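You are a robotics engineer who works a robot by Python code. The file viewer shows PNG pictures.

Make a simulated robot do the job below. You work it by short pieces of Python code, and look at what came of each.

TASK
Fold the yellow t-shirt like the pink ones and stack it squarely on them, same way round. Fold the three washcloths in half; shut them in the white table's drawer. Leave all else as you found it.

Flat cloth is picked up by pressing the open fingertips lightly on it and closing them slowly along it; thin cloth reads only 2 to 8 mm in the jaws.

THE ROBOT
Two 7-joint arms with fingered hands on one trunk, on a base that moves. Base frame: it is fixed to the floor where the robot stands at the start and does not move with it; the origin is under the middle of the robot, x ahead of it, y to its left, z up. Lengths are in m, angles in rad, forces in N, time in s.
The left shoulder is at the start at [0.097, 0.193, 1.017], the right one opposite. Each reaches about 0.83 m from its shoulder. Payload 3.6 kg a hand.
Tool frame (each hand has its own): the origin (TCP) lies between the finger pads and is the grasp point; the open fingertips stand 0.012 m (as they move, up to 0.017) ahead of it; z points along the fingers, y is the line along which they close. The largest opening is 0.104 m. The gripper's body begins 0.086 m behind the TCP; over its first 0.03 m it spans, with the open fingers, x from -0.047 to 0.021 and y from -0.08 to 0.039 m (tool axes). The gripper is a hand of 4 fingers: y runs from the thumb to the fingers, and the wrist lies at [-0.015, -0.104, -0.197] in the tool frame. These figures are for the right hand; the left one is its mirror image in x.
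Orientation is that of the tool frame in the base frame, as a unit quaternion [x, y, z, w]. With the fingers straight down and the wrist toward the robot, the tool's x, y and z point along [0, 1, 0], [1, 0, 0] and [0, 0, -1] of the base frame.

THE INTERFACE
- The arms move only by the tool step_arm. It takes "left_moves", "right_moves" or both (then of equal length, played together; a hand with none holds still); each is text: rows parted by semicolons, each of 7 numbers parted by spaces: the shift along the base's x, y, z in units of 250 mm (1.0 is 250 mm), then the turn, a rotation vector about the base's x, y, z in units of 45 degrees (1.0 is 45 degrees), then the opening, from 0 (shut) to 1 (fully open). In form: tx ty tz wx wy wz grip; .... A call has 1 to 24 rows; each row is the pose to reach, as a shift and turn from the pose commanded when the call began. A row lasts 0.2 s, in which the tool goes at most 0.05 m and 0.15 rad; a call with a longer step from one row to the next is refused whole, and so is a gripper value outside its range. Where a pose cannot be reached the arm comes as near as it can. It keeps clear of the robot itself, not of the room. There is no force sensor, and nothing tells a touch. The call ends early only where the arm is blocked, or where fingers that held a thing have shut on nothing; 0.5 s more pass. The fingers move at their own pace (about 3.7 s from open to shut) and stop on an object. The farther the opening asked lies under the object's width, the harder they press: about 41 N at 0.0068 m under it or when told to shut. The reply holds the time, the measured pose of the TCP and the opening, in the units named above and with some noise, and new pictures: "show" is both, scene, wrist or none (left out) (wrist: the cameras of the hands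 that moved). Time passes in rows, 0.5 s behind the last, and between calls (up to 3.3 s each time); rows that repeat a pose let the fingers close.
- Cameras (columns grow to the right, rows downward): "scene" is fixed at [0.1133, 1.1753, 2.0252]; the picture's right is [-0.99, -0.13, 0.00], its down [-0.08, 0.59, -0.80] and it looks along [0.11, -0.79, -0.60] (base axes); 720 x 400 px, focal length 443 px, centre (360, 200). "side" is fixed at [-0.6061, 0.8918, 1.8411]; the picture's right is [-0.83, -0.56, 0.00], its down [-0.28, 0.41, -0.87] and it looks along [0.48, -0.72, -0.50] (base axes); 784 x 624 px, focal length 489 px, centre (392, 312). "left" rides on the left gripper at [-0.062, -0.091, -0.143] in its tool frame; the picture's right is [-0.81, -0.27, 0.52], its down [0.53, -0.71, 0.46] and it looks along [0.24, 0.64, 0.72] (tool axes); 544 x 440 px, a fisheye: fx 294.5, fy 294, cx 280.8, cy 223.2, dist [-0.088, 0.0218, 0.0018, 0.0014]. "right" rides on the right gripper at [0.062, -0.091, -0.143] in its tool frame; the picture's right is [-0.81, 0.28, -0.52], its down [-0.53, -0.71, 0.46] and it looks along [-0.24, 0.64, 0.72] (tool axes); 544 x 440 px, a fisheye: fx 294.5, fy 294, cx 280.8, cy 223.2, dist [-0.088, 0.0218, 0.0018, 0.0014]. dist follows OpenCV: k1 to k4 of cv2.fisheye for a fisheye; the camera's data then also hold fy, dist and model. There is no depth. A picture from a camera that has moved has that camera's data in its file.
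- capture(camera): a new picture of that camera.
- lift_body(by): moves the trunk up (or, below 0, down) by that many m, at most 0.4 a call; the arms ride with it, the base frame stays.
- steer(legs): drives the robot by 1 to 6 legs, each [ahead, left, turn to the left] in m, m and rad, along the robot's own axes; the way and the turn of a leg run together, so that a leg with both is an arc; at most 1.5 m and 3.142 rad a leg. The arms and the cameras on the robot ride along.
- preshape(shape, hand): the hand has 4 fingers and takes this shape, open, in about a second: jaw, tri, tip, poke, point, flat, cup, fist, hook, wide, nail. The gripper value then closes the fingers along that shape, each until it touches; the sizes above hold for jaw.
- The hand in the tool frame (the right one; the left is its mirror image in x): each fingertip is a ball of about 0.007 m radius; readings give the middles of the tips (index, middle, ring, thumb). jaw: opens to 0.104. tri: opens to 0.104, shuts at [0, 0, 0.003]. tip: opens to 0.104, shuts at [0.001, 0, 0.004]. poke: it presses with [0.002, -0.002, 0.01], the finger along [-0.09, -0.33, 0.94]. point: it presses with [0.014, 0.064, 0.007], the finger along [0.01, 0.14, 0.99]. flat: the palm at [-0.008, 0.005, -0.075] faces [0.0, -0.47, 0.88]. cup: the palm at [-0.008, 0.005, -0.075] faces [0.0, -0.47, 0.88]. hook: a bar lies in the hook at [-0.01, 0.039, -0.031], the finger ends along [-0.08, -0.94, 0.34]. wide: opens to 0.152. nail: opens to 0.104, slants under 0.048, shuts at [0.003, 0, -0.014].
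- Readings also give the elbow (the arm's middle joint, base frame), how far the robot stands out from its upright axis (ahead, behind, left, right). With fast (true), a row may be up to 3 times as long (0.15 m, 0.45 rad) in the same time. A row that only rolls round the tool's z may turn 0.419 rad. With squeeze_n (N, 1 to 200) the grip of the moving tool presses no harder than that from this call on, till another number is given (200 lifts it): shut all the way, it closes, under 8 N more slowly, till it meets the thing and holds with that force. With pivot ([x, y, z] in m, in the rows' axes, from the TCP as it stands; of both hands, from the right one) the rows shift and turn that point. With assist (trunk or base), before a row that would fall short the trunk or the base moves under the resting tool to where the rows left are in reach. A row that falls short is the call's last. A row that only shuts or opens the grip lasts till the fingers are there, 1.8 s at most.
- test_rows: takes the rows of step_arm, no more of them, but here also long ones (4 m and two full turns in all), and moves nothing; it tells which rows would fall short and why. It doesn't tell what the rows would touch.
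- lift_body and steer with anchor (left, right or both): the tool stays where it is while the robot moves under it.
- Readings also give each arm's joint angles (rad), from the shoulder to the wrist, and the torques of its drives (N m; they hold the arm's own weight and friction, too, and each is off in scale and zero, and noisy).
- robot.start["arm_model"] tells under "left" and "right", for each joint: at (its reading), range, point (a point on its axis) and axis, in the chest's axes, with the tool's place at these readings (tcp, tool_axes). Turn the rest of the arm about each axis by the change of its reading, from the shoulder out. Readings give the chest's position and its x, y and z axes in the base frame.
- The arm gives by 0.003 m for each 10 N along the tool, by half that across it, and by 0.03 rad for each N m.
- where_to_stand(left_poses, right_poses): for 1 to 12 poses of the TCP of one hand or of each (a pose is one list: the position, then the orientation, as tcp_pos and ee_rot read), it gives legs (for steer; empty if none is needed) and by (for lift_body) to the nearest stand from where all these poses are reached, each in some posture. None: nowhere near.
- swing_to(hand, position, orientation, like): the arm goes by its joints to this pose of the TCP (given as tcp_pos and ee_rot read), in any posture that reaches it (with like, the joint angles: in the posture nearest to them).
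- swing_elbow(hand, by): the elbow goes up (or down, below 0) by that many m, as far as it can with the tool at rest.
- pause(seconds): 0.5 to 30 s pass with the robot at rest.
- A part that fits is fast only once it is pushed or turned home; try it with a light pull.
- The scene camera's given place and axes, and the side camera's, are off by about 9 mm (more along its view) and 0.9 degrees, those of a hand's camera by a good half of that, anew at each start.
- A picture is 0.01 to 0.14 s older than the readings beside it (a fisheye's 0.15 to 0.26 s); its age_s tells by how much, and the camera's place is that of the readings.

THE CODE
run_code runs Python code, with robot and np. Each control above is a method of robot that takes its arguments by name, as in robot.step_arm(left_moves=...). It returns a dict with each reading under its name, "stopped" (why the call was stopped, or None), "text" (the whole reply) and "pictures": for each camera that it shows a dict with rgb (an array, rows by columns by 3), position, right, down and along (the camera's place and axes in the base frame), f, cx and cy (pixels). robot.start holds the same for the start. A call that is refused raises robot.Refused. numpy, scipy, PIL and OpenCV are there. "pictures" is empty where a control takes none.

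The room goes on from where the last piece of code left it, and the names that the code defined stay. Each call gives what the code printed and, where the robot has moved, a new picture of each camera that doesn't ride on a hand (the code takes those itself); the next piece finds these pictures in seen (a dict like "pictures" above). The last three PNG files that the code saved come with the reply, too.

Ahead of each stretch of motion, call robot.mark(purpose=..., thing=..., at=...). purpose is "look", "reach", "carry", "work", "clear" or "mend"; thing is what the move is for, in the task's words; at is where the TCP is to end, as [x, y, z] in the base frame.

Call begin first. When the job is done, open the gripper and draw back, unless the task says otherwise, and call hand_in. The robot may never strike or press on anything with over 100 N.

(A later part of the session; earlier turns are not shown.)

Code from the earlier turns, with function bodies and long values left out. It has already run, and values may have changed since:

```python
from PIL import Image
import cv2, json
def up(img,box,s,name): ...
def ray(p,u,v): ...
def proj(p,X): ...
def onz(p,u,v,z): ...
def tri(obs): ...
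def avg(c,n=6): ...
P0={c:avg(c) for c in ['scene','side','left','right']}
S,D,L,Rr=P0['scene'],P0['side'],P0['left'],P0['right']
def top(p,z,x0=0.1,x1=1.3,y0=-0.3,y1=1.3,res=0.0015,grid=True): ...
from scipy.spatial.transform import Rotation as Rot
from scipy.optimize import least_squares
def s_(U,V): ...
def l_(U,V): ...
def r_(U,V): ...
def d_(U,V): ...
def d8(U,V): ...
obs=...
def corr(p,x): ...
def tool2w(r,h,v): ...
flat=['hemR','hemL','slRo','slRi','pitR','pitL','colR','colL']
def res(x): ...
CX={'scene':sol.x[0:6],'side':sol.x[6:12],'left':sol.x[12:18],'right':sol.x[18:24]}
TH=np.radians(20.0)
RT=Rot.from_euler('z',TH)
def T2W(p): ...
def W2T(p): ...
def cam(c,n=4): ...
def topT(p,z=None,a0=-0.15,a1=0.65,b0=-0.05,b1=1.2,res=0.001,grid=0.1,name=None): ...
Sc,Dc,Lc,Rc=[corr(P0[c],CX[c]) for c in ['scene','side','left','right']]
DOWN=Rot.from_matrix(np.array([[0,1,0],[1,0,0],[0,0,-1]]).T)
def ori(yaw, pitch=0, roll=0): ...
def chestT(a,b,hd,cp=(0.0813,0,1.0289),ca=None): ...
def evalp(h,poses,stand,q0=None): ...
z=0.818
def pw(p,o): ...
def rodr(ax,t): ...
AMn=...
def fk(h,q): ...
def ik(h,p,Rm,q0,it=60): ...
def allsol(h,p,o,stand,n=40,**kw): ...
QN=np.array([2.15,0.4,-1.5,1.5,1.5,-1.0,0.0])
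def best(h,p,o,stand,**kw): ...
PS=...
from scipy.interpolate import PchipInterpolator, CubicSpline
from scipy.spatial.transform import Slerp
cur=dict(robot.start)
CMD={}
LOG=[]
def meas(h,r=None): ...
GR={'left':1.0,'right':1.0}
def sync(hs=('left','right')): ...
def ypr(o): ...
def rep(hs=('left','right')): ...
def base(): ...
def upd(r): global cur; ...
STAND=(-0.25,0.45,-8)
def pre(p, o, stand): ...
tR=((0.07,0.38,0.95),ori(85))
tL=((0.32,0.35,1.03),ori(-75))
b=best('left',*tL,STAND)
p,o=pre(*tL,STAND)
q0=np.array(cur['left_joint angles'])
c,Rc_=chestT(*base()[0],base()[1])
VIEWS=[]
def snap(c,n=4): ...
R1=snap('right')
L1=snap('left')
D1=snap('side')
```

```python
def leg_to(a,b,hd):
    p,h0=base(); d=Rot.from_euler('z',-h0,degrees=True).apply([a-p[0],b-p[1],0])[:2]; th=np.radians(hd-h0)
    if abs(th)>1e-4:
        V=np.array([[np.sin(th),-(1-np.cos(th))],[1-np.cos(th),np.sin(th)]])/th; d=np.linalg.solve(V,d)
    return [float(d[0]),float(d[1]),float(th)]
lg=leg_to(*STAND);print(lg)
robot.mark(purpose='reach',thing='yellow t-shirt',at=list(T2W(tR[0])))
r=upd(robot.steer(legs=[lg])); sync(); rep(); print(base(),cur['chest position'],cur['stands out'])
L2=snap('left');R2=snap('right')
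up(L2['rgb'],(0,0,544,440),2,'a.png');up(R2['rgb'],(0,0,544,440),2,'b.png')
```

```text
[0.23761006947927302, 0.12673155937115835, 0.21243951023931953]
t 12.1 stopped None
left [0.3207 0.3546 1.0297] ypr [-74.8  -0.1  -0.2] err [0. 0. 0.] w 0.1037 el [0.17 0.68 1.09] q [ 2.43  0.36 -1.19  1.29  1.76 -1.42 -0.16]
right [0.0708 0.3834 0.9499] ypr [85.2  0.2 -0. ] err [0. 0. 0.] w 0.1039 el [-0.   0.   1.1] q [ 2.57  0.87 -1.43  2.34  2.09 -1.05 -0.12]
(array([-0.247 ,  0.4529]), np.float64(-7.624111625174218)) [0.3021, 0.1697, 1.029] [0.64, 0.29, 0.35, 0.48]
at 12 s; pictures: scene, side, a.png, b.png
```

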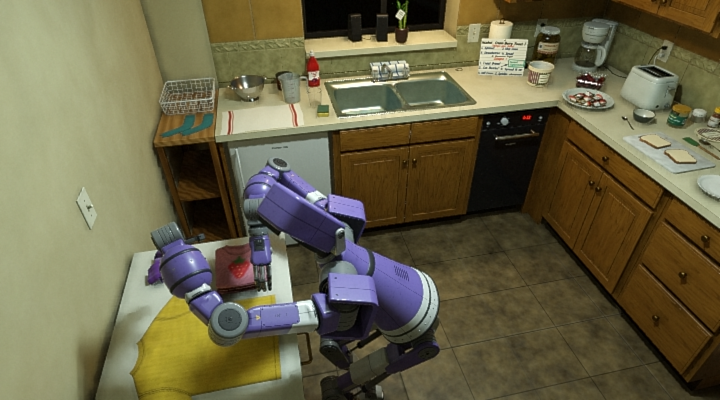

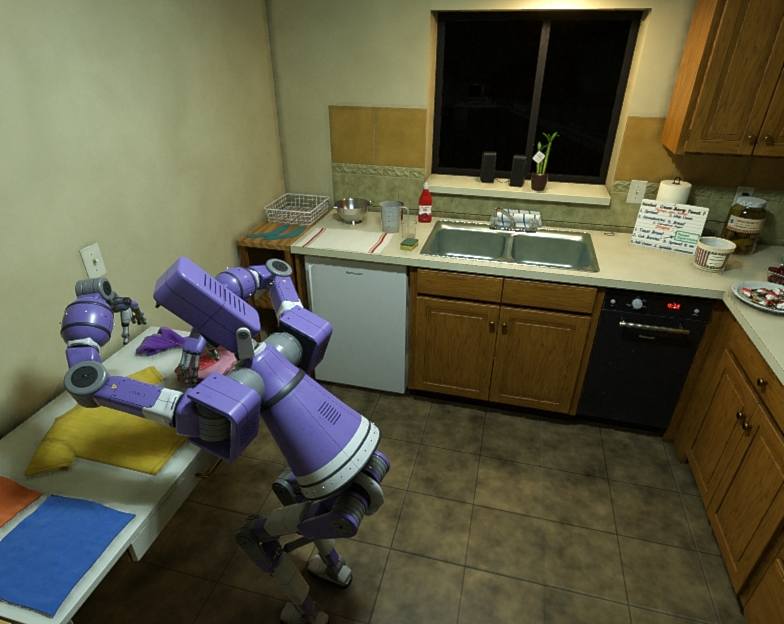

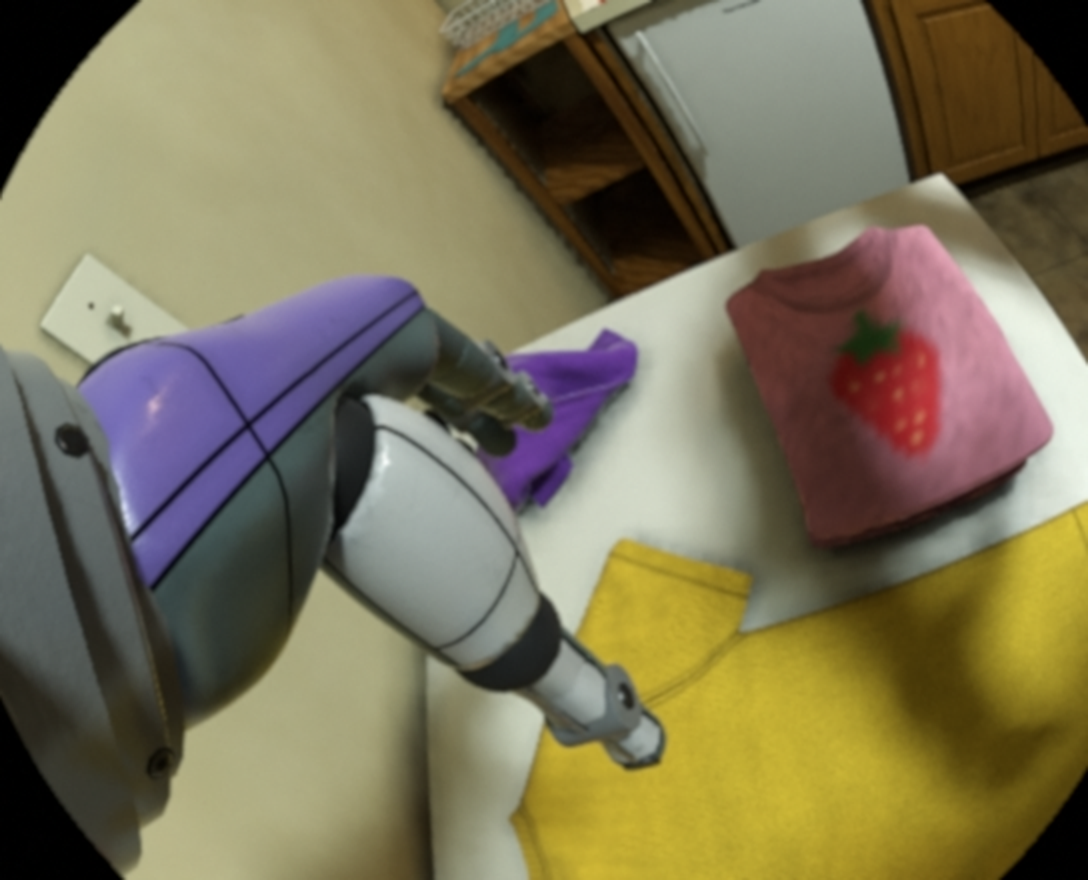

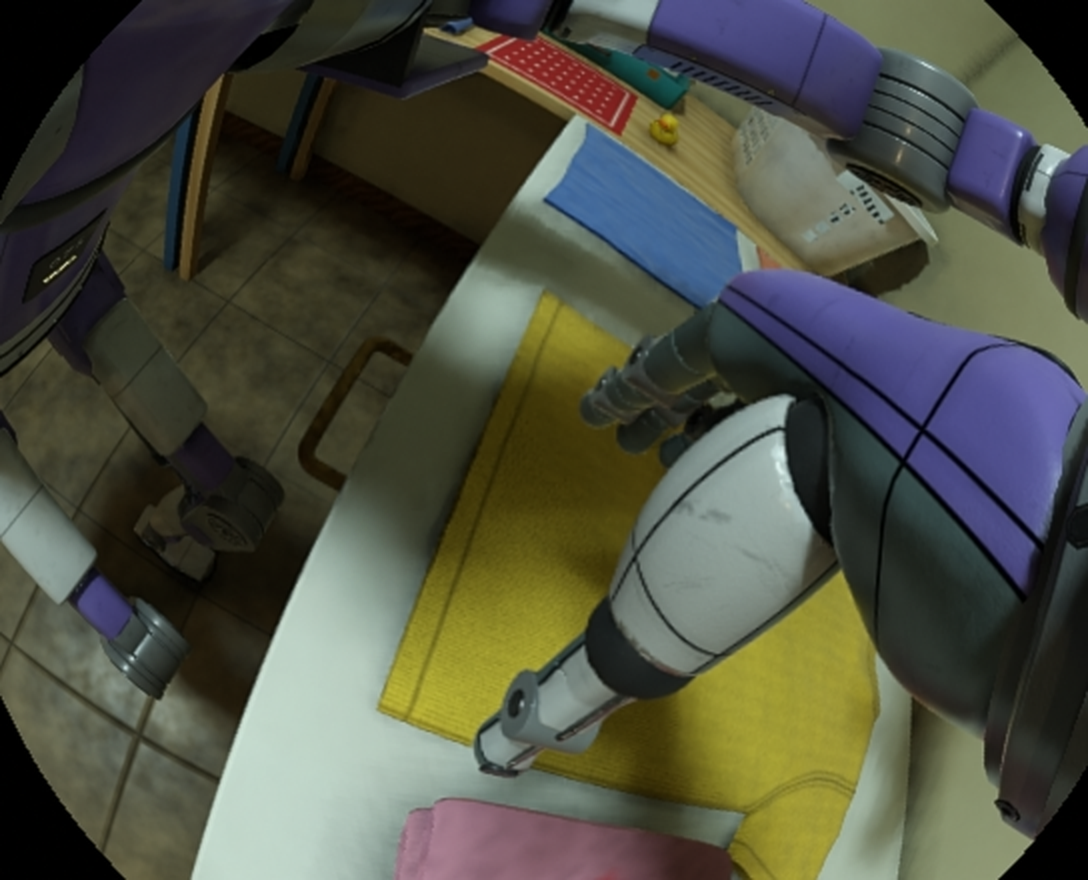

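```python
raw={'S':('scene',P0['scene']),'D':('side',P0['side']),'L':('left',P0['left']),'R':('right',P0['right']),'R1':VIEWS[0],'L1':VIEWS[1],'L2':VIEWS[4],'R2':VIEWS[5]}
def add(v,d):
    for n,(U,V) in d.items(): obs.setdefault(n,{})[v]=(U/2,V/2)
add('L2',dict(tFR=(942,173),slRo=(619,539),slRi=(752,575),pitR=(740,631),colR=(510,818),stem=(861,308),berry=(918,456)))
add('R2',dict(hemR=(378,710),hemL=(544,291),pitR=(743,813),blueFL=(586,123),blueFR=(544,201),colR=(880,712)))
add('L1',dict(tFR=(696,450),slRo=(379,868),stem=(515,741)))
add('R1',dict(stem=(897,755),blueFL=(662,131),blueFR=(681,210)))
obs['blueFR']['D']=d_(475,717)
names=list(obs); CI={'scene':0,'side':1,'left':2,'right':3}
def res(x):
    r=[];C={v:corr(p,x[6*CI[c]:6*CI[c]+6]) for v,(c,p) in raw.items()}
    for i in range(4):
        sp,sr=(0.006,0.009) if i<2 else (0.003,0.005)
        r+=list(x[6*i:6*i+3]/sp)+list(x[6*i+3:6*i+6]/sr)
    X=x[25:].reshape(-1,3)
    for n,Xi in zip(names,X):
        for c,uv in obs[n].items(): r+=list((proj(C[c],Xi)-uv)/0.6)
        if n in flat: r.append((Xi[2]-x[24]-0.004)/0.002)
        if n in('tFR','tBR'): r.append((Xi[2]-x[24])/0.001)
    return np.array(r)
X0=np.array([tri([(raw[c][1],*uv) for c,uv in obs[n].items()])[0] for n in names])
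sol=least_squares(res,np.r_[np.zeros(24),0.805,X0.ravel()],loss='soft_l1')
print(sol.x[:24].reshape(4,6),sol.x[24],sol.cost,len(sol.fun))
print('sd z',np.sqrt(np.linalg.inv(sol.jac.T@sol.jac)[24,24]))
CX={c:sol.x[6*i:6*i+6] for c,i in CI.items()}
for n,X in zip(names,sol.x[25:].reshape(-1,3)):print(n,W2T(X),{v:(proj(corr(raw[v][1],CX[raw[v][0]]),X)-uv).round(1).tolist() for v,uv in obs[n].items()})
```

```text
[[-0.0009 -0.0031 -0.0031 -0.0034  0.0027  0.0102]
 [-0.0026 -0.003   0.0015  0.0074  0.0036  0.003 ]
 [-0.0052  0.001   0.0054  0.0066 -0.003   0.0209]
 [ 0.0037 -0.0009  0.0061 -0.0085 -0.0034 -0.0022]] 0.8027254135471074 34.72133112033169 162
sd z 0.004090884487804794
hemR [0.0653 0.3401 0.8056] {'S': [-0.0, -0.2], 'L': [0.1, -0.1], 'R': [-0.1, -0.0], 'D': [0.1, -0.0], 'R2': [0.1, -0.0]}
hemL [0.0709 0.6735 0.8077] {'S': [0.1, -0.4], 'L': [-0.3, 0.1], 'R2': [-0.3, 0.3]}
slRo [0.4028 0.24   0.8076] {'S': [-0.8, 0.4], 'L': [-0.1, 0.2], 'R': [-0.4, -0.2], 'D': [0.1, 0.3], 'L2': [0.8, -0.2], 'L1': [-0.8, -0.7]}
slRi [0.3121 0.2976 0.8072] {'S': [0.1, 0.5], 'L': [-0.1, -0.3], 'D': [0.5, 0.3], 'L2': [-0.1, -0.0]}
pitR [0.3273 0.333  0.8048] {'S': [0.1, 0.1], 'L': [-0.0, -0.3], 'R': [0.3, 0.0], 'D': [-0.3, -0.3], 'L2': [0.3, 0.3], 'R2': [0.0, 0.1]}
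pitL [0.3298 0.6712 0.8087] {'S': [-0.2, 0.0], 'L': [0.0, 0.4], 'R': [0.4, -0.3], 'D': [0.6, 0.4]}
colR [0.5165 0.4455 0.8075] {'S': [-0.2, 0.0], 'L': [0.4, -0.5], 'R': [-0.1, -0.2], 'D': [-0.5, 0.2], 'L2': [0.0, -0.0], 'R2': [-0.4, -0.0]}
colL [0.5197 0.5516 0.8056] {'S': [-0.3, -0.2], 'L': [-0.2, -0.2], 'R': [-0.5, 0.1], 'D': [0.2, -0.1]}
tFR [ 0.0021 -0.0001  0.8025] {'S': [0.5, -0.0], 'D': [-0.2, -0.1], 'L2': [0.4, 0.1], 'L1': [-0.4, -0.1]}
tBR [ 0.5981 -0.0063  0.8027] {'S': [0.1, -0.0], 'D': [-0.1, -0.1]}
stem [0.1783 0.1669 0.8592] {'S': [0.3, -0.2], 'R': [-0.2, 0.5], 'D': [1.2, -0.7], 'L2': [-0.3, 0.8], 'L1': [0.1, -0.4], 'R1': [2.4, -0.6]}
berry [0.1852 0.2806 0.8546] {'S': [0.3, 0.0], 'R': [0.2, 0.1], 'D': [-0.9, 0.1], 'L': [-0.4, 0.3], 'L2': [0.1, -0.2]}
blueFL [0.0347 1.0469 0.8095] {'D': [-0.3, -0.4], 'L': [0.1, 0.4], 'R2': [0.6, 0.4], 'R1': [-0.9, -0.1]}
hR [0.0056 0.4769 0.7419] {'L': [0.1, 0.1], 'R': [0.1, -0.1]}
blueFR [0.035  0.7977 0.8098] {'R2': [-0.4, -0.6], 'R1': [0.8, 1.3], 'D': [-0.1, 0.2]}
at 12 s; pictures: none, as the robot has not moved
```

```python
PT=dict(zip(names,sol.x[25:].reshape(-1,3)))
TH=np.radians(19.25); RT=Rot.from_euler('z',TH); O=np.r_[PT['tFR'][:2],0]; ZT=0.803
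sync()
for n in PT: print(n,W2T(PT[n]))
def traj(h,wps,n,ease=True):
    # wps: list of (s,pos,ori,grip), s in (0,1]; starts at the commanded pose
    p0,o0=CMD[h]; ss=[0]+[w[0] for w in wps]
    Pn=np.array([p0]+[np.array(w[1],float) for w in wps]); G=[GR[h]]+[w[3] for w in wps]
    sl=Slerp(ss,Rot.from_quat([o0.as_quat()]+[w[2].as_quat() for w in wps]))
    f=PchipInterpolator(ss,Pn)
    t=np.arange(1,n+1)/n
    if ease: t=0.45*t+0.55*(3*t**2-2*t**3)
    t=np.clip(t,0,1)
    return [(f(s),sl(s),float(np.interp(s,ss,G))) for s in t]
def rows(h,tr):
    p0,o0=CMD[h]; out=[]
    for p,o,g in tr:
        d=RT.apply(np.array(p)-p0)/0.25; w=RT.apply((o*o0.inv()).as_rotvec())/(np.pi/4)
        out.append(' '.join(f'{v:.5f}' for v in [*d,*w,min(1,max(0,g))]))
    return '; '.join(out)
def play(left=None,right=None,test=False,**kw):
    a={}
    if left is not None:a['left_moves']=rows('left',left)
    if right is not None:a['right_moves']=rows('right',right)
    if test:
        r=robot.test_rows(**a); print(r['text']); return r
    r=upd(robot.step_arm(**a,**kw))
    for h,tr in (('left',left),('right',right)):
        if tr is not None: CMD[h]=(np.array(tr[-1][0],float),tr[-1][1]); GR[h]=tr[-1][2]
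    if r['stopped']: print('STOPPED',r['stopped']); print(r['text'][:600])
    return r
def g_(w): return w/0.104
def mk(purpose,thing,p): robot.mark(purpose=purpose,thing=thing,at=[float(v) for v in T2W(p)])
def setg(tr,g): return [(p,o,g) for p,o,_ in tr]
```

```text
hemR [0.0588 0.341  0.8056]
hemL [0.06   0.6744 0.8077]
slRo [0.3975 0.2453 0.8076]
slRi [0.3061 0.3017 0.8072]
pitR [0.3208 0.3373 0.8048]
pitL [0.3189 0.6755 0.8087]
colR [0.5085 0.4523 0.8075]
colL [0.5104 0.5584 0.8056]
tFR [0.     0.     0.8025]
tBR [0.5961 0.0016 0.8027]
stem [0.174  0.1692 0.8592]
berry [0.1794 0.283  0.8546]
blueFL [0.0189 1.0473 0.8095]
hR [-0.0027  0.477   0.7419]
blueFR [0.0225 0.7981 0.8098]
at 12 s; pictures: none, as the robot has not moved
```

```python
gR=np.array([0.078,0.366,0]); gL=np.array([0.385,0.281,0]); G0=g_(0.032)
def Z(p,z): return np.array([p[0],p[1],z])
n=14
trR=traj('right',[(0.6,Z(gR,0.90)+[0,0.012,0],ori(90),G0),(1,Z(gR,0.838),ori(90),G0)],n)
trL=traj('left',[(0.65,Z(gL,0.895),ori(-88),G0),(1,Z(gL,0.838),ori(-88),G0)],n)
trR=setg(trR,G0);trL=setg(trL,G0)
play(trL,trR,test=True)
mk('reach','yellow t-shirt',Z(gR,0.838))
r=play(trL,trR); rep()
for h in ('left','right'): print(cur[h+'_fingertips'],cur[h+'_joint torques'])
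L3=snap('left');R3=snap('right')
def ov(p,pts,name,s=2,box=None):
    im=cv2.resize(p['rgb'],None,fx=s,fy=s,interpolation=cv2.INTER_CUBIC)
    for X in pts:
        u,v=proj(p,T2W(X))*s; cv2.circle(im,(int(u),int(v)),3,(255,0,0),-1)
    if box: im=im[int(box[1]*s):int(box[3]*s),int(box[0]*s):int(box[2]*s)]
    Image.fromarray(im).save(name)
def tipsT(h): 
    p,o=meas(h); return [p+o.apply(t) for t in cur[h+'_fingertips']]
ov(L3,[Z(t,0.807) for t in tipsT('left')]+[W2T(PT[k]) for k in ('slRo','slRi','pitR')],'a.png');ov(R3,[Z(t,0.807) for t in tipsT('right')]+[W2T(PT[k]) for k in ('hemR','hemL')],'b.png')
```

```text
every row is in reach
left fingertips at the last pose, as now bent (base frame): [[0.901, 0.149, 0.835], [0.917, 0.154, 0.834], [0.933, 0.16, 0.838], [0.864, 0.26, 0.836]]
right fingertips at the last pose, as now bent (base frame): [[0.542, 0.237, 0.835], [0.558, 0.244, 0.834], [0.574, 0.249, 0.838], [0.587, 0.129, 0.836]]
t 15.4 stopped None
left [0.3848 0.2813 0.8384] ypr [-87.9  -0.1  -0.1] err [-0.2  0.3  0.4] w 0.0309 el [0.17 0.56 1.01] q [ 2.18 -0.01 -1.35  0.64  1.84 -1.22 -0.84]
right [0.0784 0.3663 0.8385] ypr [89.7  0.1  0.1] err [0.4 0.3 0.5] w 0.0309 el [-0.01 -0.01  1.04] q [ 2.32  0.94 -1.61  2.38  1.83 -0.93 -0.31]
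[[-0.0059, 0.0226, 0.0039], [0.0106, 0.0228, 0.0043], [0.0266, 0.0237, -0.0001], [0.0006, -0.0222, 0.0032]] [20.64, 0.76, 5.92, 1.49, 0.42, 0.22, 0.02]
[[0.0054, 0.023, 0.0038], [-0.0106, 0.0229, 0.0025], [-0.0265, 0.0235, 0.0004], [-0.0007, -0.0234, 0.0031]] [6.03, -0.24, 4.61, 0.32, 0.14, 0.47, 0.19]
at 15 s; pictures: scene, side, a.png, b.png
```

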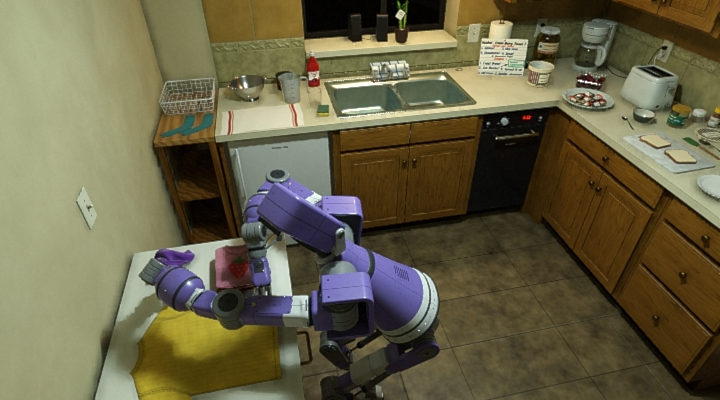

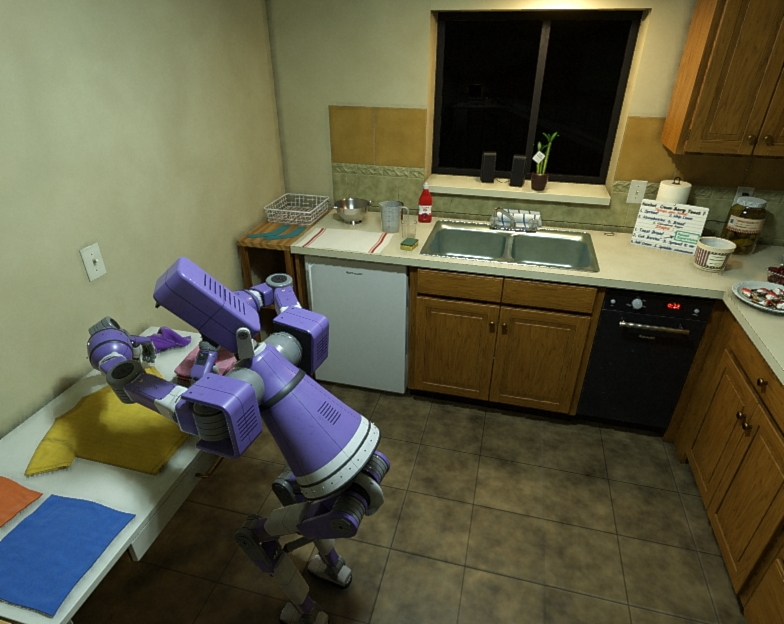

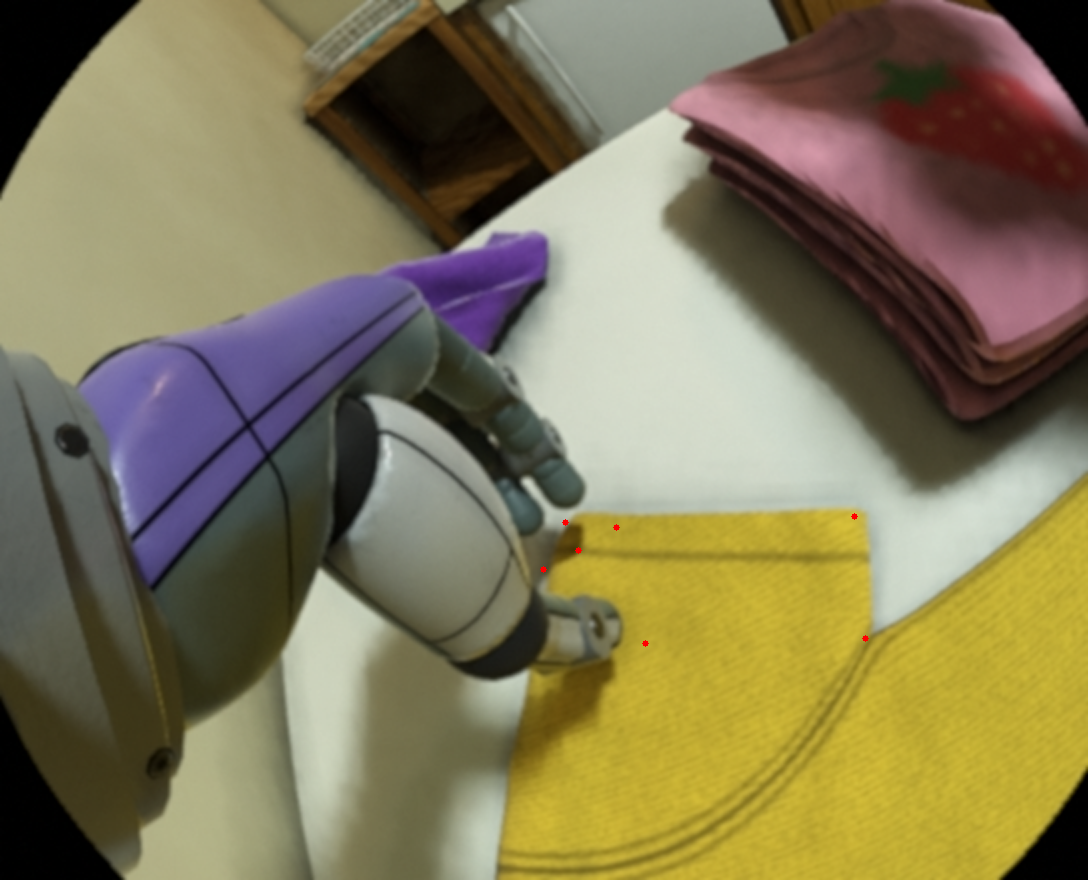

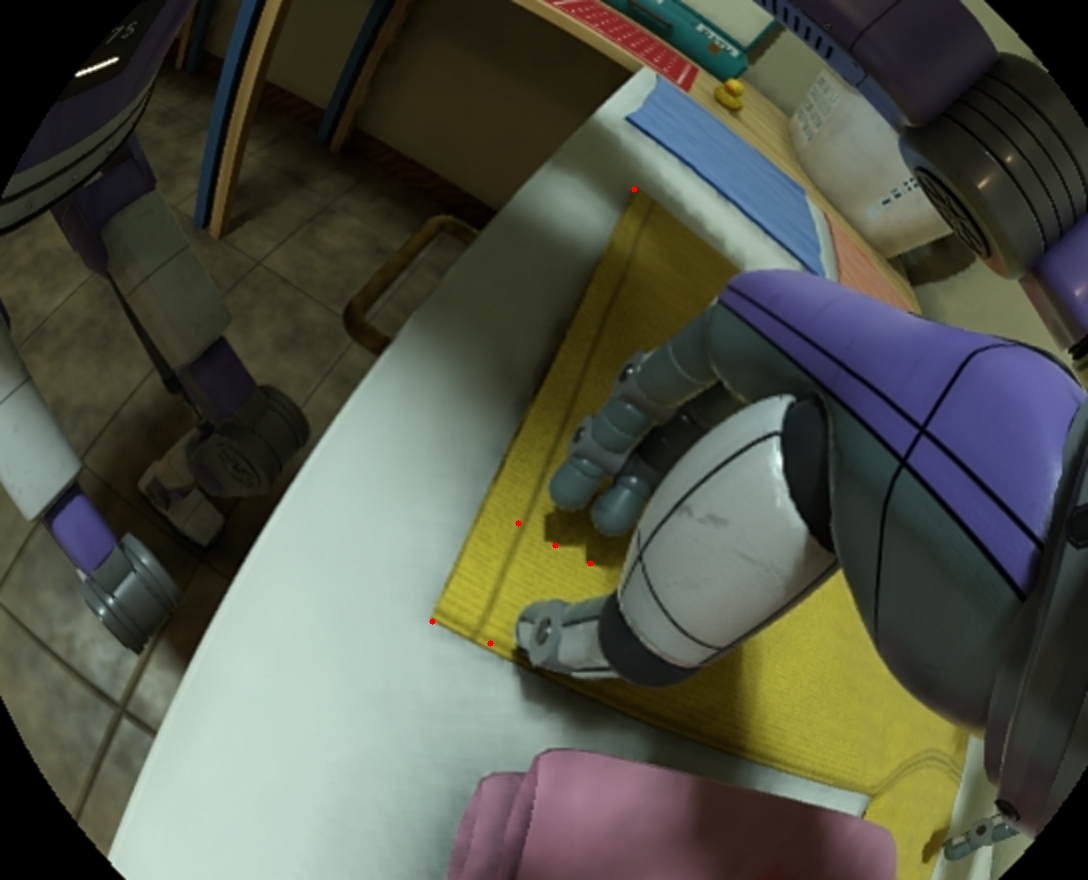

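```python
raw['L3']=VIEWS[6];raw['R3']=VIEWS[7]
add('L3',dict(slRo=(566,514),slRi=(867,507),pitR=(872,634)))
add('R3',dict(hemR=(432,619),hemL=(636,190),pitR=(866,795),blueFL=(657,75),blueFR=(625,118)))
def BA():
    global sol,CX,PT,names
    names=list(obs)
    X0=np.array([tri([(corr(raw[c][1],CX[raw[c][0]]),*uv) for c,uv in obs[n].items()])[0] for n in names])
    sol=least_squares(res,np.r_[sol.x[:25],X0.ravel()],loss='soft_l1')
    print(sol.x[:24].reshape(4,6),sol.x[24],sol.cost,len(sol.fun))
    print('sd z',np.sqrt(np.linalg.inv(sol.jac.T@sol.jac)[24,24]))
    CX={c:sol.x[6*i:6*i+6] for c,i in CI.items()}
    PT=dict(zip(names,sol.x[25:].reshape(-1,3)))
    for n,X in PT.items():print(n,W2T(X),{v:(proj(corr(raw[v][1],CX[raw[v][0]]),X)-uv).round(1).tolist() for v,uv in obs[n].items()})
BA()
L3=corr(VIEWS[6][1],CX['left']);R3=corr(VIEWS[7][1],CX['right'])
ov(L3,tipsT('left'),'a.png',5,(220,200,360,360));ov(R3,tipsT('right'),'b.png',5,(200,200,360,360))
```

```text
[[-0.001  -0.0019 -0.0022 -0.0021  0.003   0.0117]
 [-0.0032 -0.0027  0.0026  0.0085  0.0038  0.0034]
 [-0.0071  0.0021  0.0046  0.0108 -0.      0.0192]
 [ 0.0045 -0.002   0.0044 -0.0085 -0.0031 -0.0024]] 0.8058536892835716 44.01566350881592 178
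sd z 0.004127305948904576
hemR [0.058  0.3412 0.8087] {'S': [-0.0, -0.3], 'L': [0.0, -0.1], 'R': [-0.1, 0.0], 'D': [0.1, -0.0], 'R2': [-0.1, -0.5], 'R3': [0.1, 0.2]}
hemL [0.06   0.6747 0.8097] {'S': [-0.0, -0.1], 'L': [-0.6, -0.1], 'R2': [-0.1, 0.3], 'R3': [-0.5, -0.2]}
slRo [0.396  0.2448 0.8112] {'S': [-0.8, 0.2], 'L': [0.0, 0.2], 'R': [0.2, -0.3], 'D': [0.2, 0.1], 'L2': [0.9, -1.2], 'L1': [-1.9, -0.4], 'L3': [0.2, 0.5]}
slRi [0.3028 0.3036 0.8127] {'S': [0.5, 0.3], 'L': [-0.2, -0.5], 'D': [0.5, 0.2], 'L2': [1.7, -0.3], 'L3': [-0.3, 0.3]}
pitR [0.3197 0.3378 0.8076] {'S': [0.0, 0.2], 'L': [-0.1, 0.1], 'R': [0.2, -0.0], 'D': [-0.4, -0.2], 'L2': [0.9, 0.3], 'R2': [-0.0, -0.3], 'L3': [-0.1, -0.1], 'R3': [0.3, 0.3]}
pitL [0.3178 0.6751 0.8112] {'S': [-0.1, 0.0], 'L': [-0.0, 0.3], 'R': [0.4, -0.3], 'D': [0.5, 0.5]}
colR [0.5069 0.4519 0.8104] {'S': [-0.1, -0.0], 'L': [0.5, -0.4], 'R': [0.0, -0.2], 'D': [-0.4, 0.2], 'L2': [-0.0, 0.1], 'R2': [-0.5, 0.0]}
colL [0.5088 0.5579 0.8084] {'S': [-0.2, -0.2], 'L': [-0.2, -0.2], 'R': [-0.4, 0.0], 'D': [0.2, -0.1]}
tFR [-0.0005  0.0009  0.8057] {'S': [0.4, -0.0], 'D': [-0.2, -0.1], 'L2': [0.4, 0.2], 'L1': [-0.4, -0.2]}
tBR [0.5942 0.0018 0.8058] {'S': [0.1, 0.0], 'D': [-0.1, -0.1]}
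stem [0.1735 0.1693 0.8611] {'S': [0.1, -0.1], 'R': [-0.2, 0.8], 'D': [1.2, -0.5], 'L2': [-0.2, 0.7], 'L1': [-0.1, -0.4], 'R1': [2.2, -0.6]}
berry [0.1794 0.2833 0.8569] {'S': [0.1, 0.1], 'R': [0.2, 0.1], 'D': [-1.1, 0.2], 'L': [-0.7, 0.8], 'L2': [0.2, -0.5]}
blueFL [0.0186 1.0458 0.8112] {'D': [-0.2, -0.4], 'L': [-0.1, 0.4], 'R2': [0.4, 0.7], 'R1': [-0.9, 0.2], 'R3': [-0.1, -0.0]}
hR [-0.003   0.477   0.7442] {'L': [0.0, 0.0], 'R': [0.0, -0.0]}
blueFR [0.0221 0.7973 0.8122] {'R2': [-0.5, -0.6], 'R1': [0.9, 1.4], 'D': [-0.1, 0.2], 'R3': [-0.0, -0.0]}
at 15 s; pictures: a.png, b.png
```

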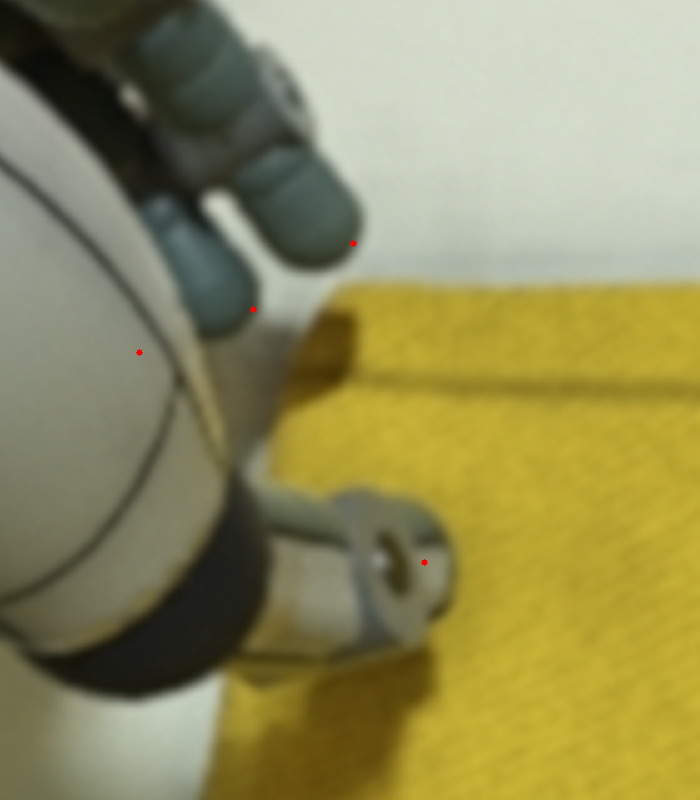

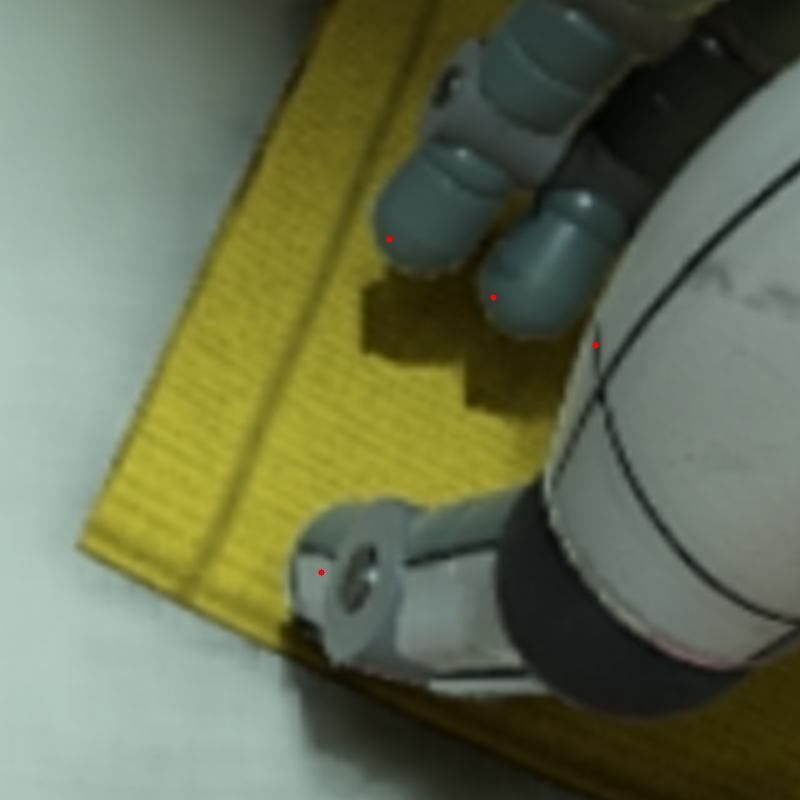

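```python
KN=[('L3',T2W(tipsT('left')[0]),(282.4,244.0)),('L3',T2W(tipsT('left')[1]),(262.4,258.4)),('R3',T2W(tipsT('right')[0]),(285,244.4)),('R3',T2W(tipsT('right')[1]),(306.4,257.4))]
for v,X,uv in KN: print(v,proj(raw[v][1],X),uv)
res0=res
def res(x):
    r=list(res0(x))
    for v,X,uv in KN:
        c,p=raw[v]; r+=list((proj(corr(p,x[6*CI[c]:6*CI[c]+6]),X)-uv)/1.0)
    return np.array(r)
BA()
for v,X,uv in KN: print(v,proj(corr(raw[v][1],CX[raw[v][0]]),X),uv)
```

```text
L3 [279.2945 248.3674] (282.4, 244.0)
L3 [259.8883 260.6286] (262.4, 258.4)
R3 [283.9815 246.8665] (285, 244.4)
R3 [304.1127 258.2005] (306.4, 257.4)
[[-0.0022 -0.0011  0.0006 -0.0045  0.0044  0.0097]
 [-0.0018 -0.0005  0.0049  0.0067  0.0037  0.0016]
 [-0.0019  0.0051  0.0097  0.0099 -0.001   0.0186]
 [ 0.0001  0.0004  0.0102 -0.01   -0.0036 -0.0029]] 0.7982973600445024 47.48288439873588 186
sd z 0.0013540069960225182
hemR [0.0572 0.3415 0.8018] {'S': [-0.1, -0.3], 'L': [0.0, -0.3], 'R': [-0.1, 0.3], 'D': [-0.0, -0.0], 'R2': [-0.2, -0.5], 'R3': [0.2, 0.3]}
hemL [0.0592 0.674  0.8022] {'S': [-0.1, -0.2], 'L': [-0.6, -0.1], 'R2': [-0.2, 0.4], 'R3': [-0.5, -0.3]}
slRo [0.3948 0.2454 0.8038] {'S': [-0.7, 0.1], 'L': [0.0, 0.2], 'R': [0.2, -0.3], 'D': [0.2, 0.1], 'L2': [1.0, -1.0], 'L1': [-1.9, -0.5], 'L3': [0.2, 0.6]}
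slRi [0.3017 0.3039 0.8053] {'S': [0.6, 0.3], 'L': [-0.2, -0.5], 'D': [0.5, 0.2], 'L2': [1.8, -0.2], 'L3': [-0.3, 0.3]}
pitR [0.3185 0.3381 0.8004] {'S': [0.1, 0.1], 'L': [-0.1, 0.0], 'R': [0.2, -0.1], 'D': [-0.4, -0.2], 'L2': [0.9, 0.4], 'R2': [-0.1, -0.3], 'L3': [-0.1, -0.1], 'R3': [0.3, 0.3]}
pitL [0.3174 0.6748 0.8034] {'S': [-0.2, -0.0], 'L': [-0.1, 0.3], 'R': [0.3, -0.2], 'D': [0.6, 0.4]}
colR [0.5059 0.4522 0.8027] {'S': [0.0, -0.0], 'L': [0.5, -0.3], 'R': [-0.0, -0.4], 'D': [-0.4, 0.1], 'L2': [-0.1, 0.1], 'R2': [-0.6, 0.0]}
colL [0.5084 0.5579 0.8004] {'S': [-0.2, -0.2], 'L': [-0.2, -0.1], 'R': [-0.3, -0.0], 'D': [0.2, -0.2]}
tFR [-0.0013  0.0012  0.7982] {'S': [0.3, -0.0], 'D': [-0.3, 0.1], 'L2': [0.6, 0.2], 'L1': [-0.5, -0.2]}
tBR [0.5929 0.0033 0.7982] {'S': [0.1, 0.0], 'D': [-0.1, -0.1]}
stem [0.1727 0.1698 0.8534] {'S': [0.1, 0.0], 'R': [-0.1, 1.1], 'D': [1.1, -0.4], 'L2': [-0.0, 0.9], 'L1': [-0.2, -0.3], 'R1': [2.1, -0.5]}
berry [0.1784 0.2838 0.8498] {'S': [0.1, 0.2], 'R': [0.3, 0.1], 'D': [-1.2, 0.2], 'L': [-0.7, 0.6], 'L2': [0.3, -0.4]}
blueFL [0.0181 1.0457 0.8028] {'D': [-0.1, -0.3], 'L': [-0.1, 0.3], 'R2': [0.4, 0.7], 'R1': [-0.8, 0.1], 'R3': [-0.1, -0.1]}
hR [-0.0035  0.477   0.7375] {'L': [-0.2, -0.1], 'R': [-0.1, 0.2]}
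blueFR [0.0215 0.7968 0.8042] {'R2': [-0.5, -0.5], 'R1': [1.0, 1.4], 'D': [-0.1, 0.3], 'R3': [0.0, -0.0]}
L3 [282.8542 244.4386] (282.4, 244.0)
L3 [262.5652 257.9514] (262.4, 258.4)
R3 [284.9291 244.5374] (285, 244.4)
R3 [306.106  256.5459] (306.4, 257.4)
at 15 s; pictures: none, as the robot has not moved
```

```python
def info(h):
    p,o=meas(h); return f"{h} z {p[2]:.4f} err {((p-CMD[h][0])*1000).round(1)} tipz {[t[2] for t in cur[h+'_fingertips']]} tipy {[t[1] for t in cur[h+'_fingertips']]} tq {cur[h+'_joint torques']}"
def down(zl,zr,n=1):
    tl=None if zl is None else traj('left',[(1,Z(CMD['left'][0],zl),CMD['left'][1],GR['left'])],n)
    tr=None if zr is None else traj('right',[(1,Z(CMD['right'][0],zr),CMD['right'][1],GR['right'])],n)
    play(tl,tr)
    for h in ('left','right'): print(info(h))
mk('reach','yellow t-shirt',Z(gR,0.812))
down(0.820,0.820,3)
down(0.816,0.816,1)
```

```text
left z 0.8203 err [-0.2  0.2  0.3] tipz [0.0039, 0.0043, -0.0001, 0.0032] tipy [0.0226, 0.0228, 0.0237, -0.0222] tq [20.46, 0.78, 5.84, 1.47, 0.42, 0.29, 0.0]
right z 0.8205 err [-0.4  0.2  0.5] tipz [0.0038, 0.0025, 0.0004, 0.0031] tipy [0.023, 0.0229, 0.0235, -0.0234] tq [5.88, 0.0, 4.8, 0.56, 0.17, 0.46, 0.12]
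left z 0.8162 err [-0.1  0.3  0.2] tipz [0.0039, 0.0043, -0.0001, 0.0032] tipy [0.0226, 0.0228, 0.0237, -0.0222] tq [20.14, 0.41, 6.0, 1.65, 0.36, 0.28, -0.02]
right z 0.8161 err [-0.1  0.1  0.1] tipz [0.0038, 0.0025, 0.0004, 0.0031] tipy [0.023, 0.0229, 0.0235, -0.0234] tq [6.33, -0.35, 5.32, 0.37, 0.2, 0.5, 0.09]
at 17 s; pictures: scene, side
```

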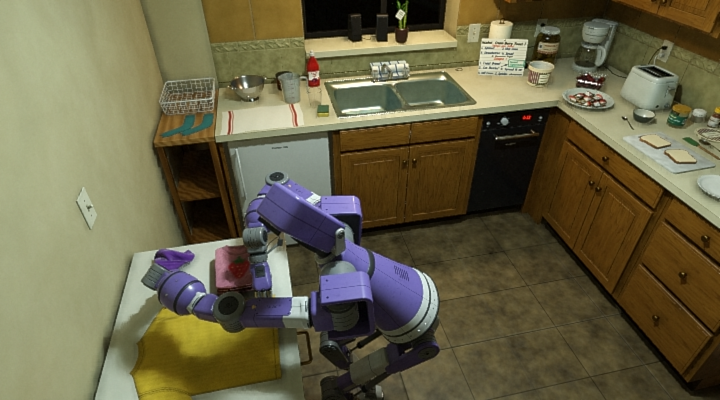

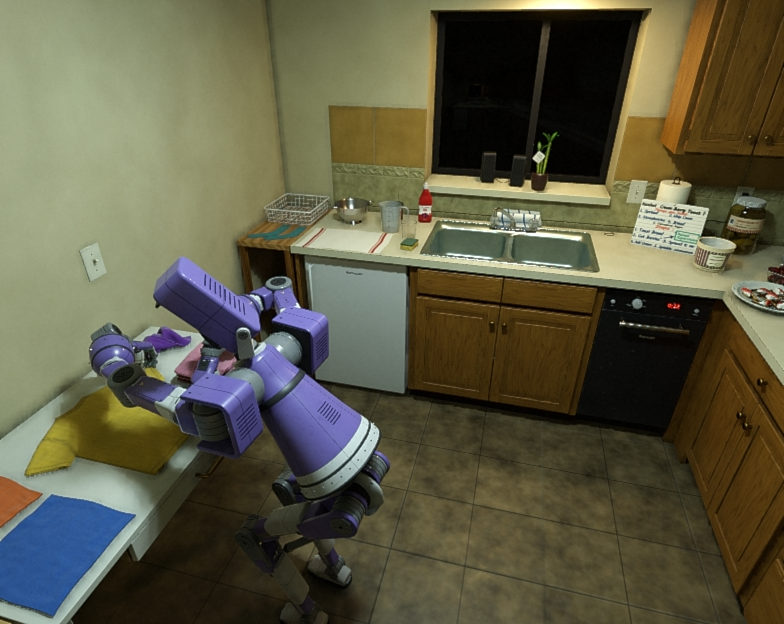

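```python
down(0.812,0.812,1)
def close_up(name='a.png'):
    a=snap('left',2);b=snap('right',2)
    ia=cv2.resize(a['rgb'][180:380,200:380],None,fx=4,fy=4,interpolation=cv2.INTER_CUBIC);ib=cv2.resize(b['rgb'][180:380,190:370],None,fx=4,fy=4,interpolation=cv2.INTER_CUBIC)
    Image.fromarray(np.hstack([ia,ib])).save(name); return a,b
_=close_up()
```

```text
left z 0.8134 err [-0.3  0.   1.4] tipz [0.0039, 0.0043, -0.0001, 0.0029] tipy [0.0226, 0.0228, 0.0237, -0.0239] tq [18.5, 0.6, 5.35, 1.75, 0.17, 0.15, -0.06]
right z 0.8133 err [-0.4  0.6  1.3] tipz [0.0033, 0.0025, 0.0004, 0.0031] tipy [0.022, 0.0229, 0.0235, -0.0234] tq [5.92, 1.22, 4.29, 0.69, 0.22, 0.14, 0.05]
at 17 s; pictures: scene, side, a.png
```

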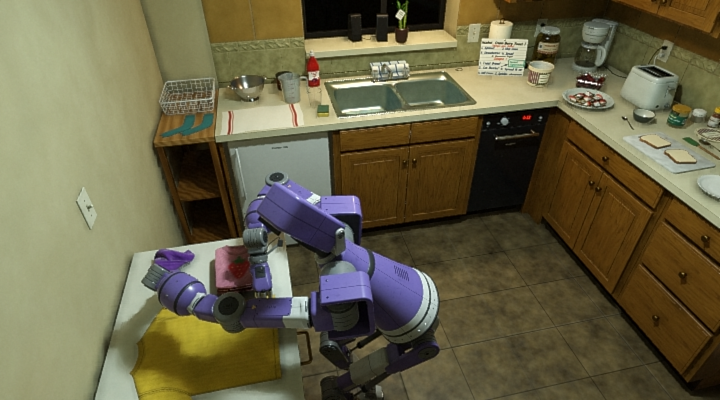

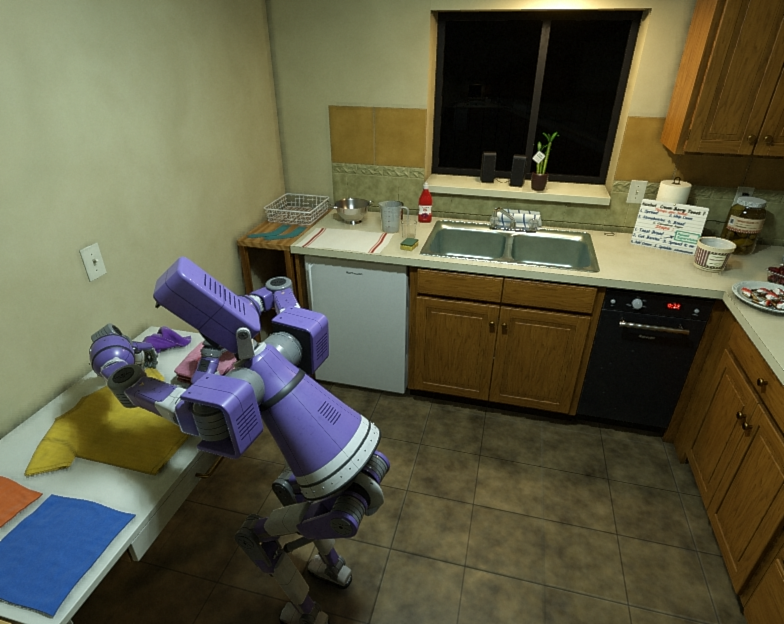

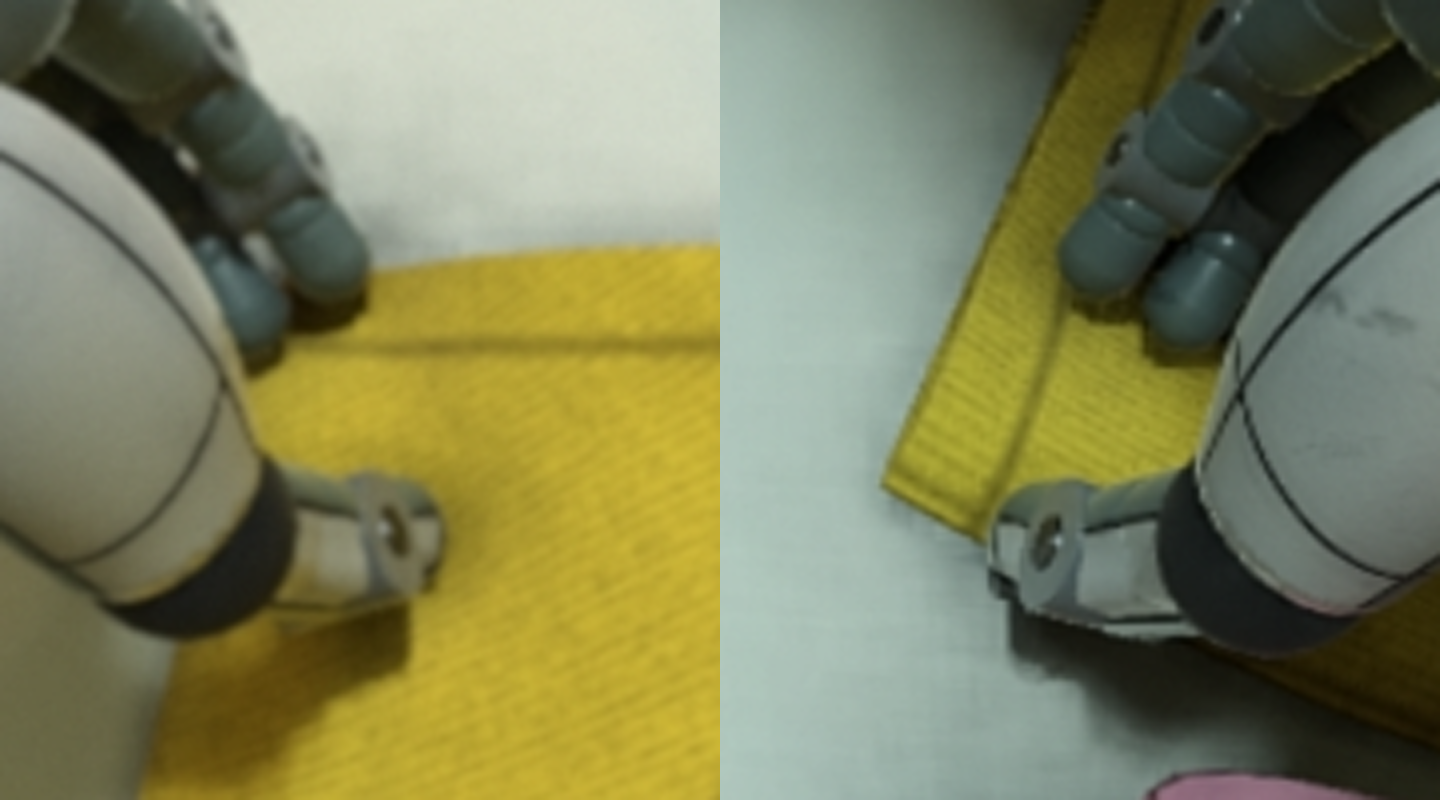

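```python
ZT=0.800
def pinch_rows(h,z,shift=(0,0,0),step=0.0045):
    p,o=CMD[h]; w=GR[h]*0.104; ws=list(np.arange(w,0.0119,-step))+[0,0]
    n=len(ws); return [(Z(p,z)+np.array(shift)*min(1,i/(n-2)),o,g_(x)) for i,x in enumerate(ws)]
mk('work','yellow t-shirt',Z(gR,0.8105))
r=play(pinch_rows('left',0.8105),pinch_rows('right',0.8105)); rep()
for h in ('left','right'): print(info(h))
_=close_up()
```

```text
STOPPED stopped in row 7 (left hand): the held thing left the tool; the commanded pose is now the measured one
time: 20.8
left_tcp_pos: [0.8859, 0.2051, 0.8136]
left_ee_rot: [0.983, 0.185, -0.001, -0.001]
left_gripper_width: 0.0
left_shape: jaw
left_fingertips: [[-0.0066, 0.0, 0.0032], [0.0121, 0.0006, 0.004], [0.0283, -0.0017, 0.0012], [0.0016, 0.0093, -0.0026]]
left_joint angles: [2.136, -0.012, -1.342, 0.632, 1.813, -1.196, -0.864]
left_joint torques: [19.39, 0.66, 5.41, 1.38, 0.29, 0.27, -0.01]
left_elbow: [0.587, 0.397, 0.998]
right_tcp_pos: [0.5672, 0.1859, 0.8137]
right_ee_rot: [-0.166, 0.986, 0.003, -0.001]
right_gripper_width: 0.0026
right_shape: jaw
right_fingertips: [[0.007, 0.0069, 0.0026],
t 20.8 stopped stopped in row 7 (left hand): the held thing left the tool; the commanded pose is now the measured one
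left [0.3852 0.2805 0.8136] ypr [-87.9  -0.1  -0.1] err [ 0.2 -0.5  3.1] w 0.0 el [0.17 0.56 1.  ] q [ 2.14 -0.01 -1.34  0.63  1.81 -1.2  -0.86]
right [0.078  0.3675 0.8137] ypr [89.9  0.4  0.1] err [0.  1.5 3.2] w 0.0026 el [-0.01 -0.01  1.02] q [ 2.26  0.93 -1.65  2.38  1.75 -0.9  -0.31]
left z 0.8136 err [ 0.2 -0.5  3.1] tipz [0.0032, 0.004, 0.0012, -0.0026] tipy [0.0, 0.0006, -0.0017, 0.0093] tq [19.39, 0.66, 5.41, 1.38, 0.29, 0.27, -0.01]
right z 0.8137 err [0.  1.5 3.2] tipz [0.0026, 0.0041, 0.0005, -0.0032] tipy [0.0069, 0.009, 0.0047, 0.0059] tq [5.57, 1.16, 3.45, 0.75, 0.03, 0.27, 0.14]
at 22 s; pictures: scene, side, a.png
```

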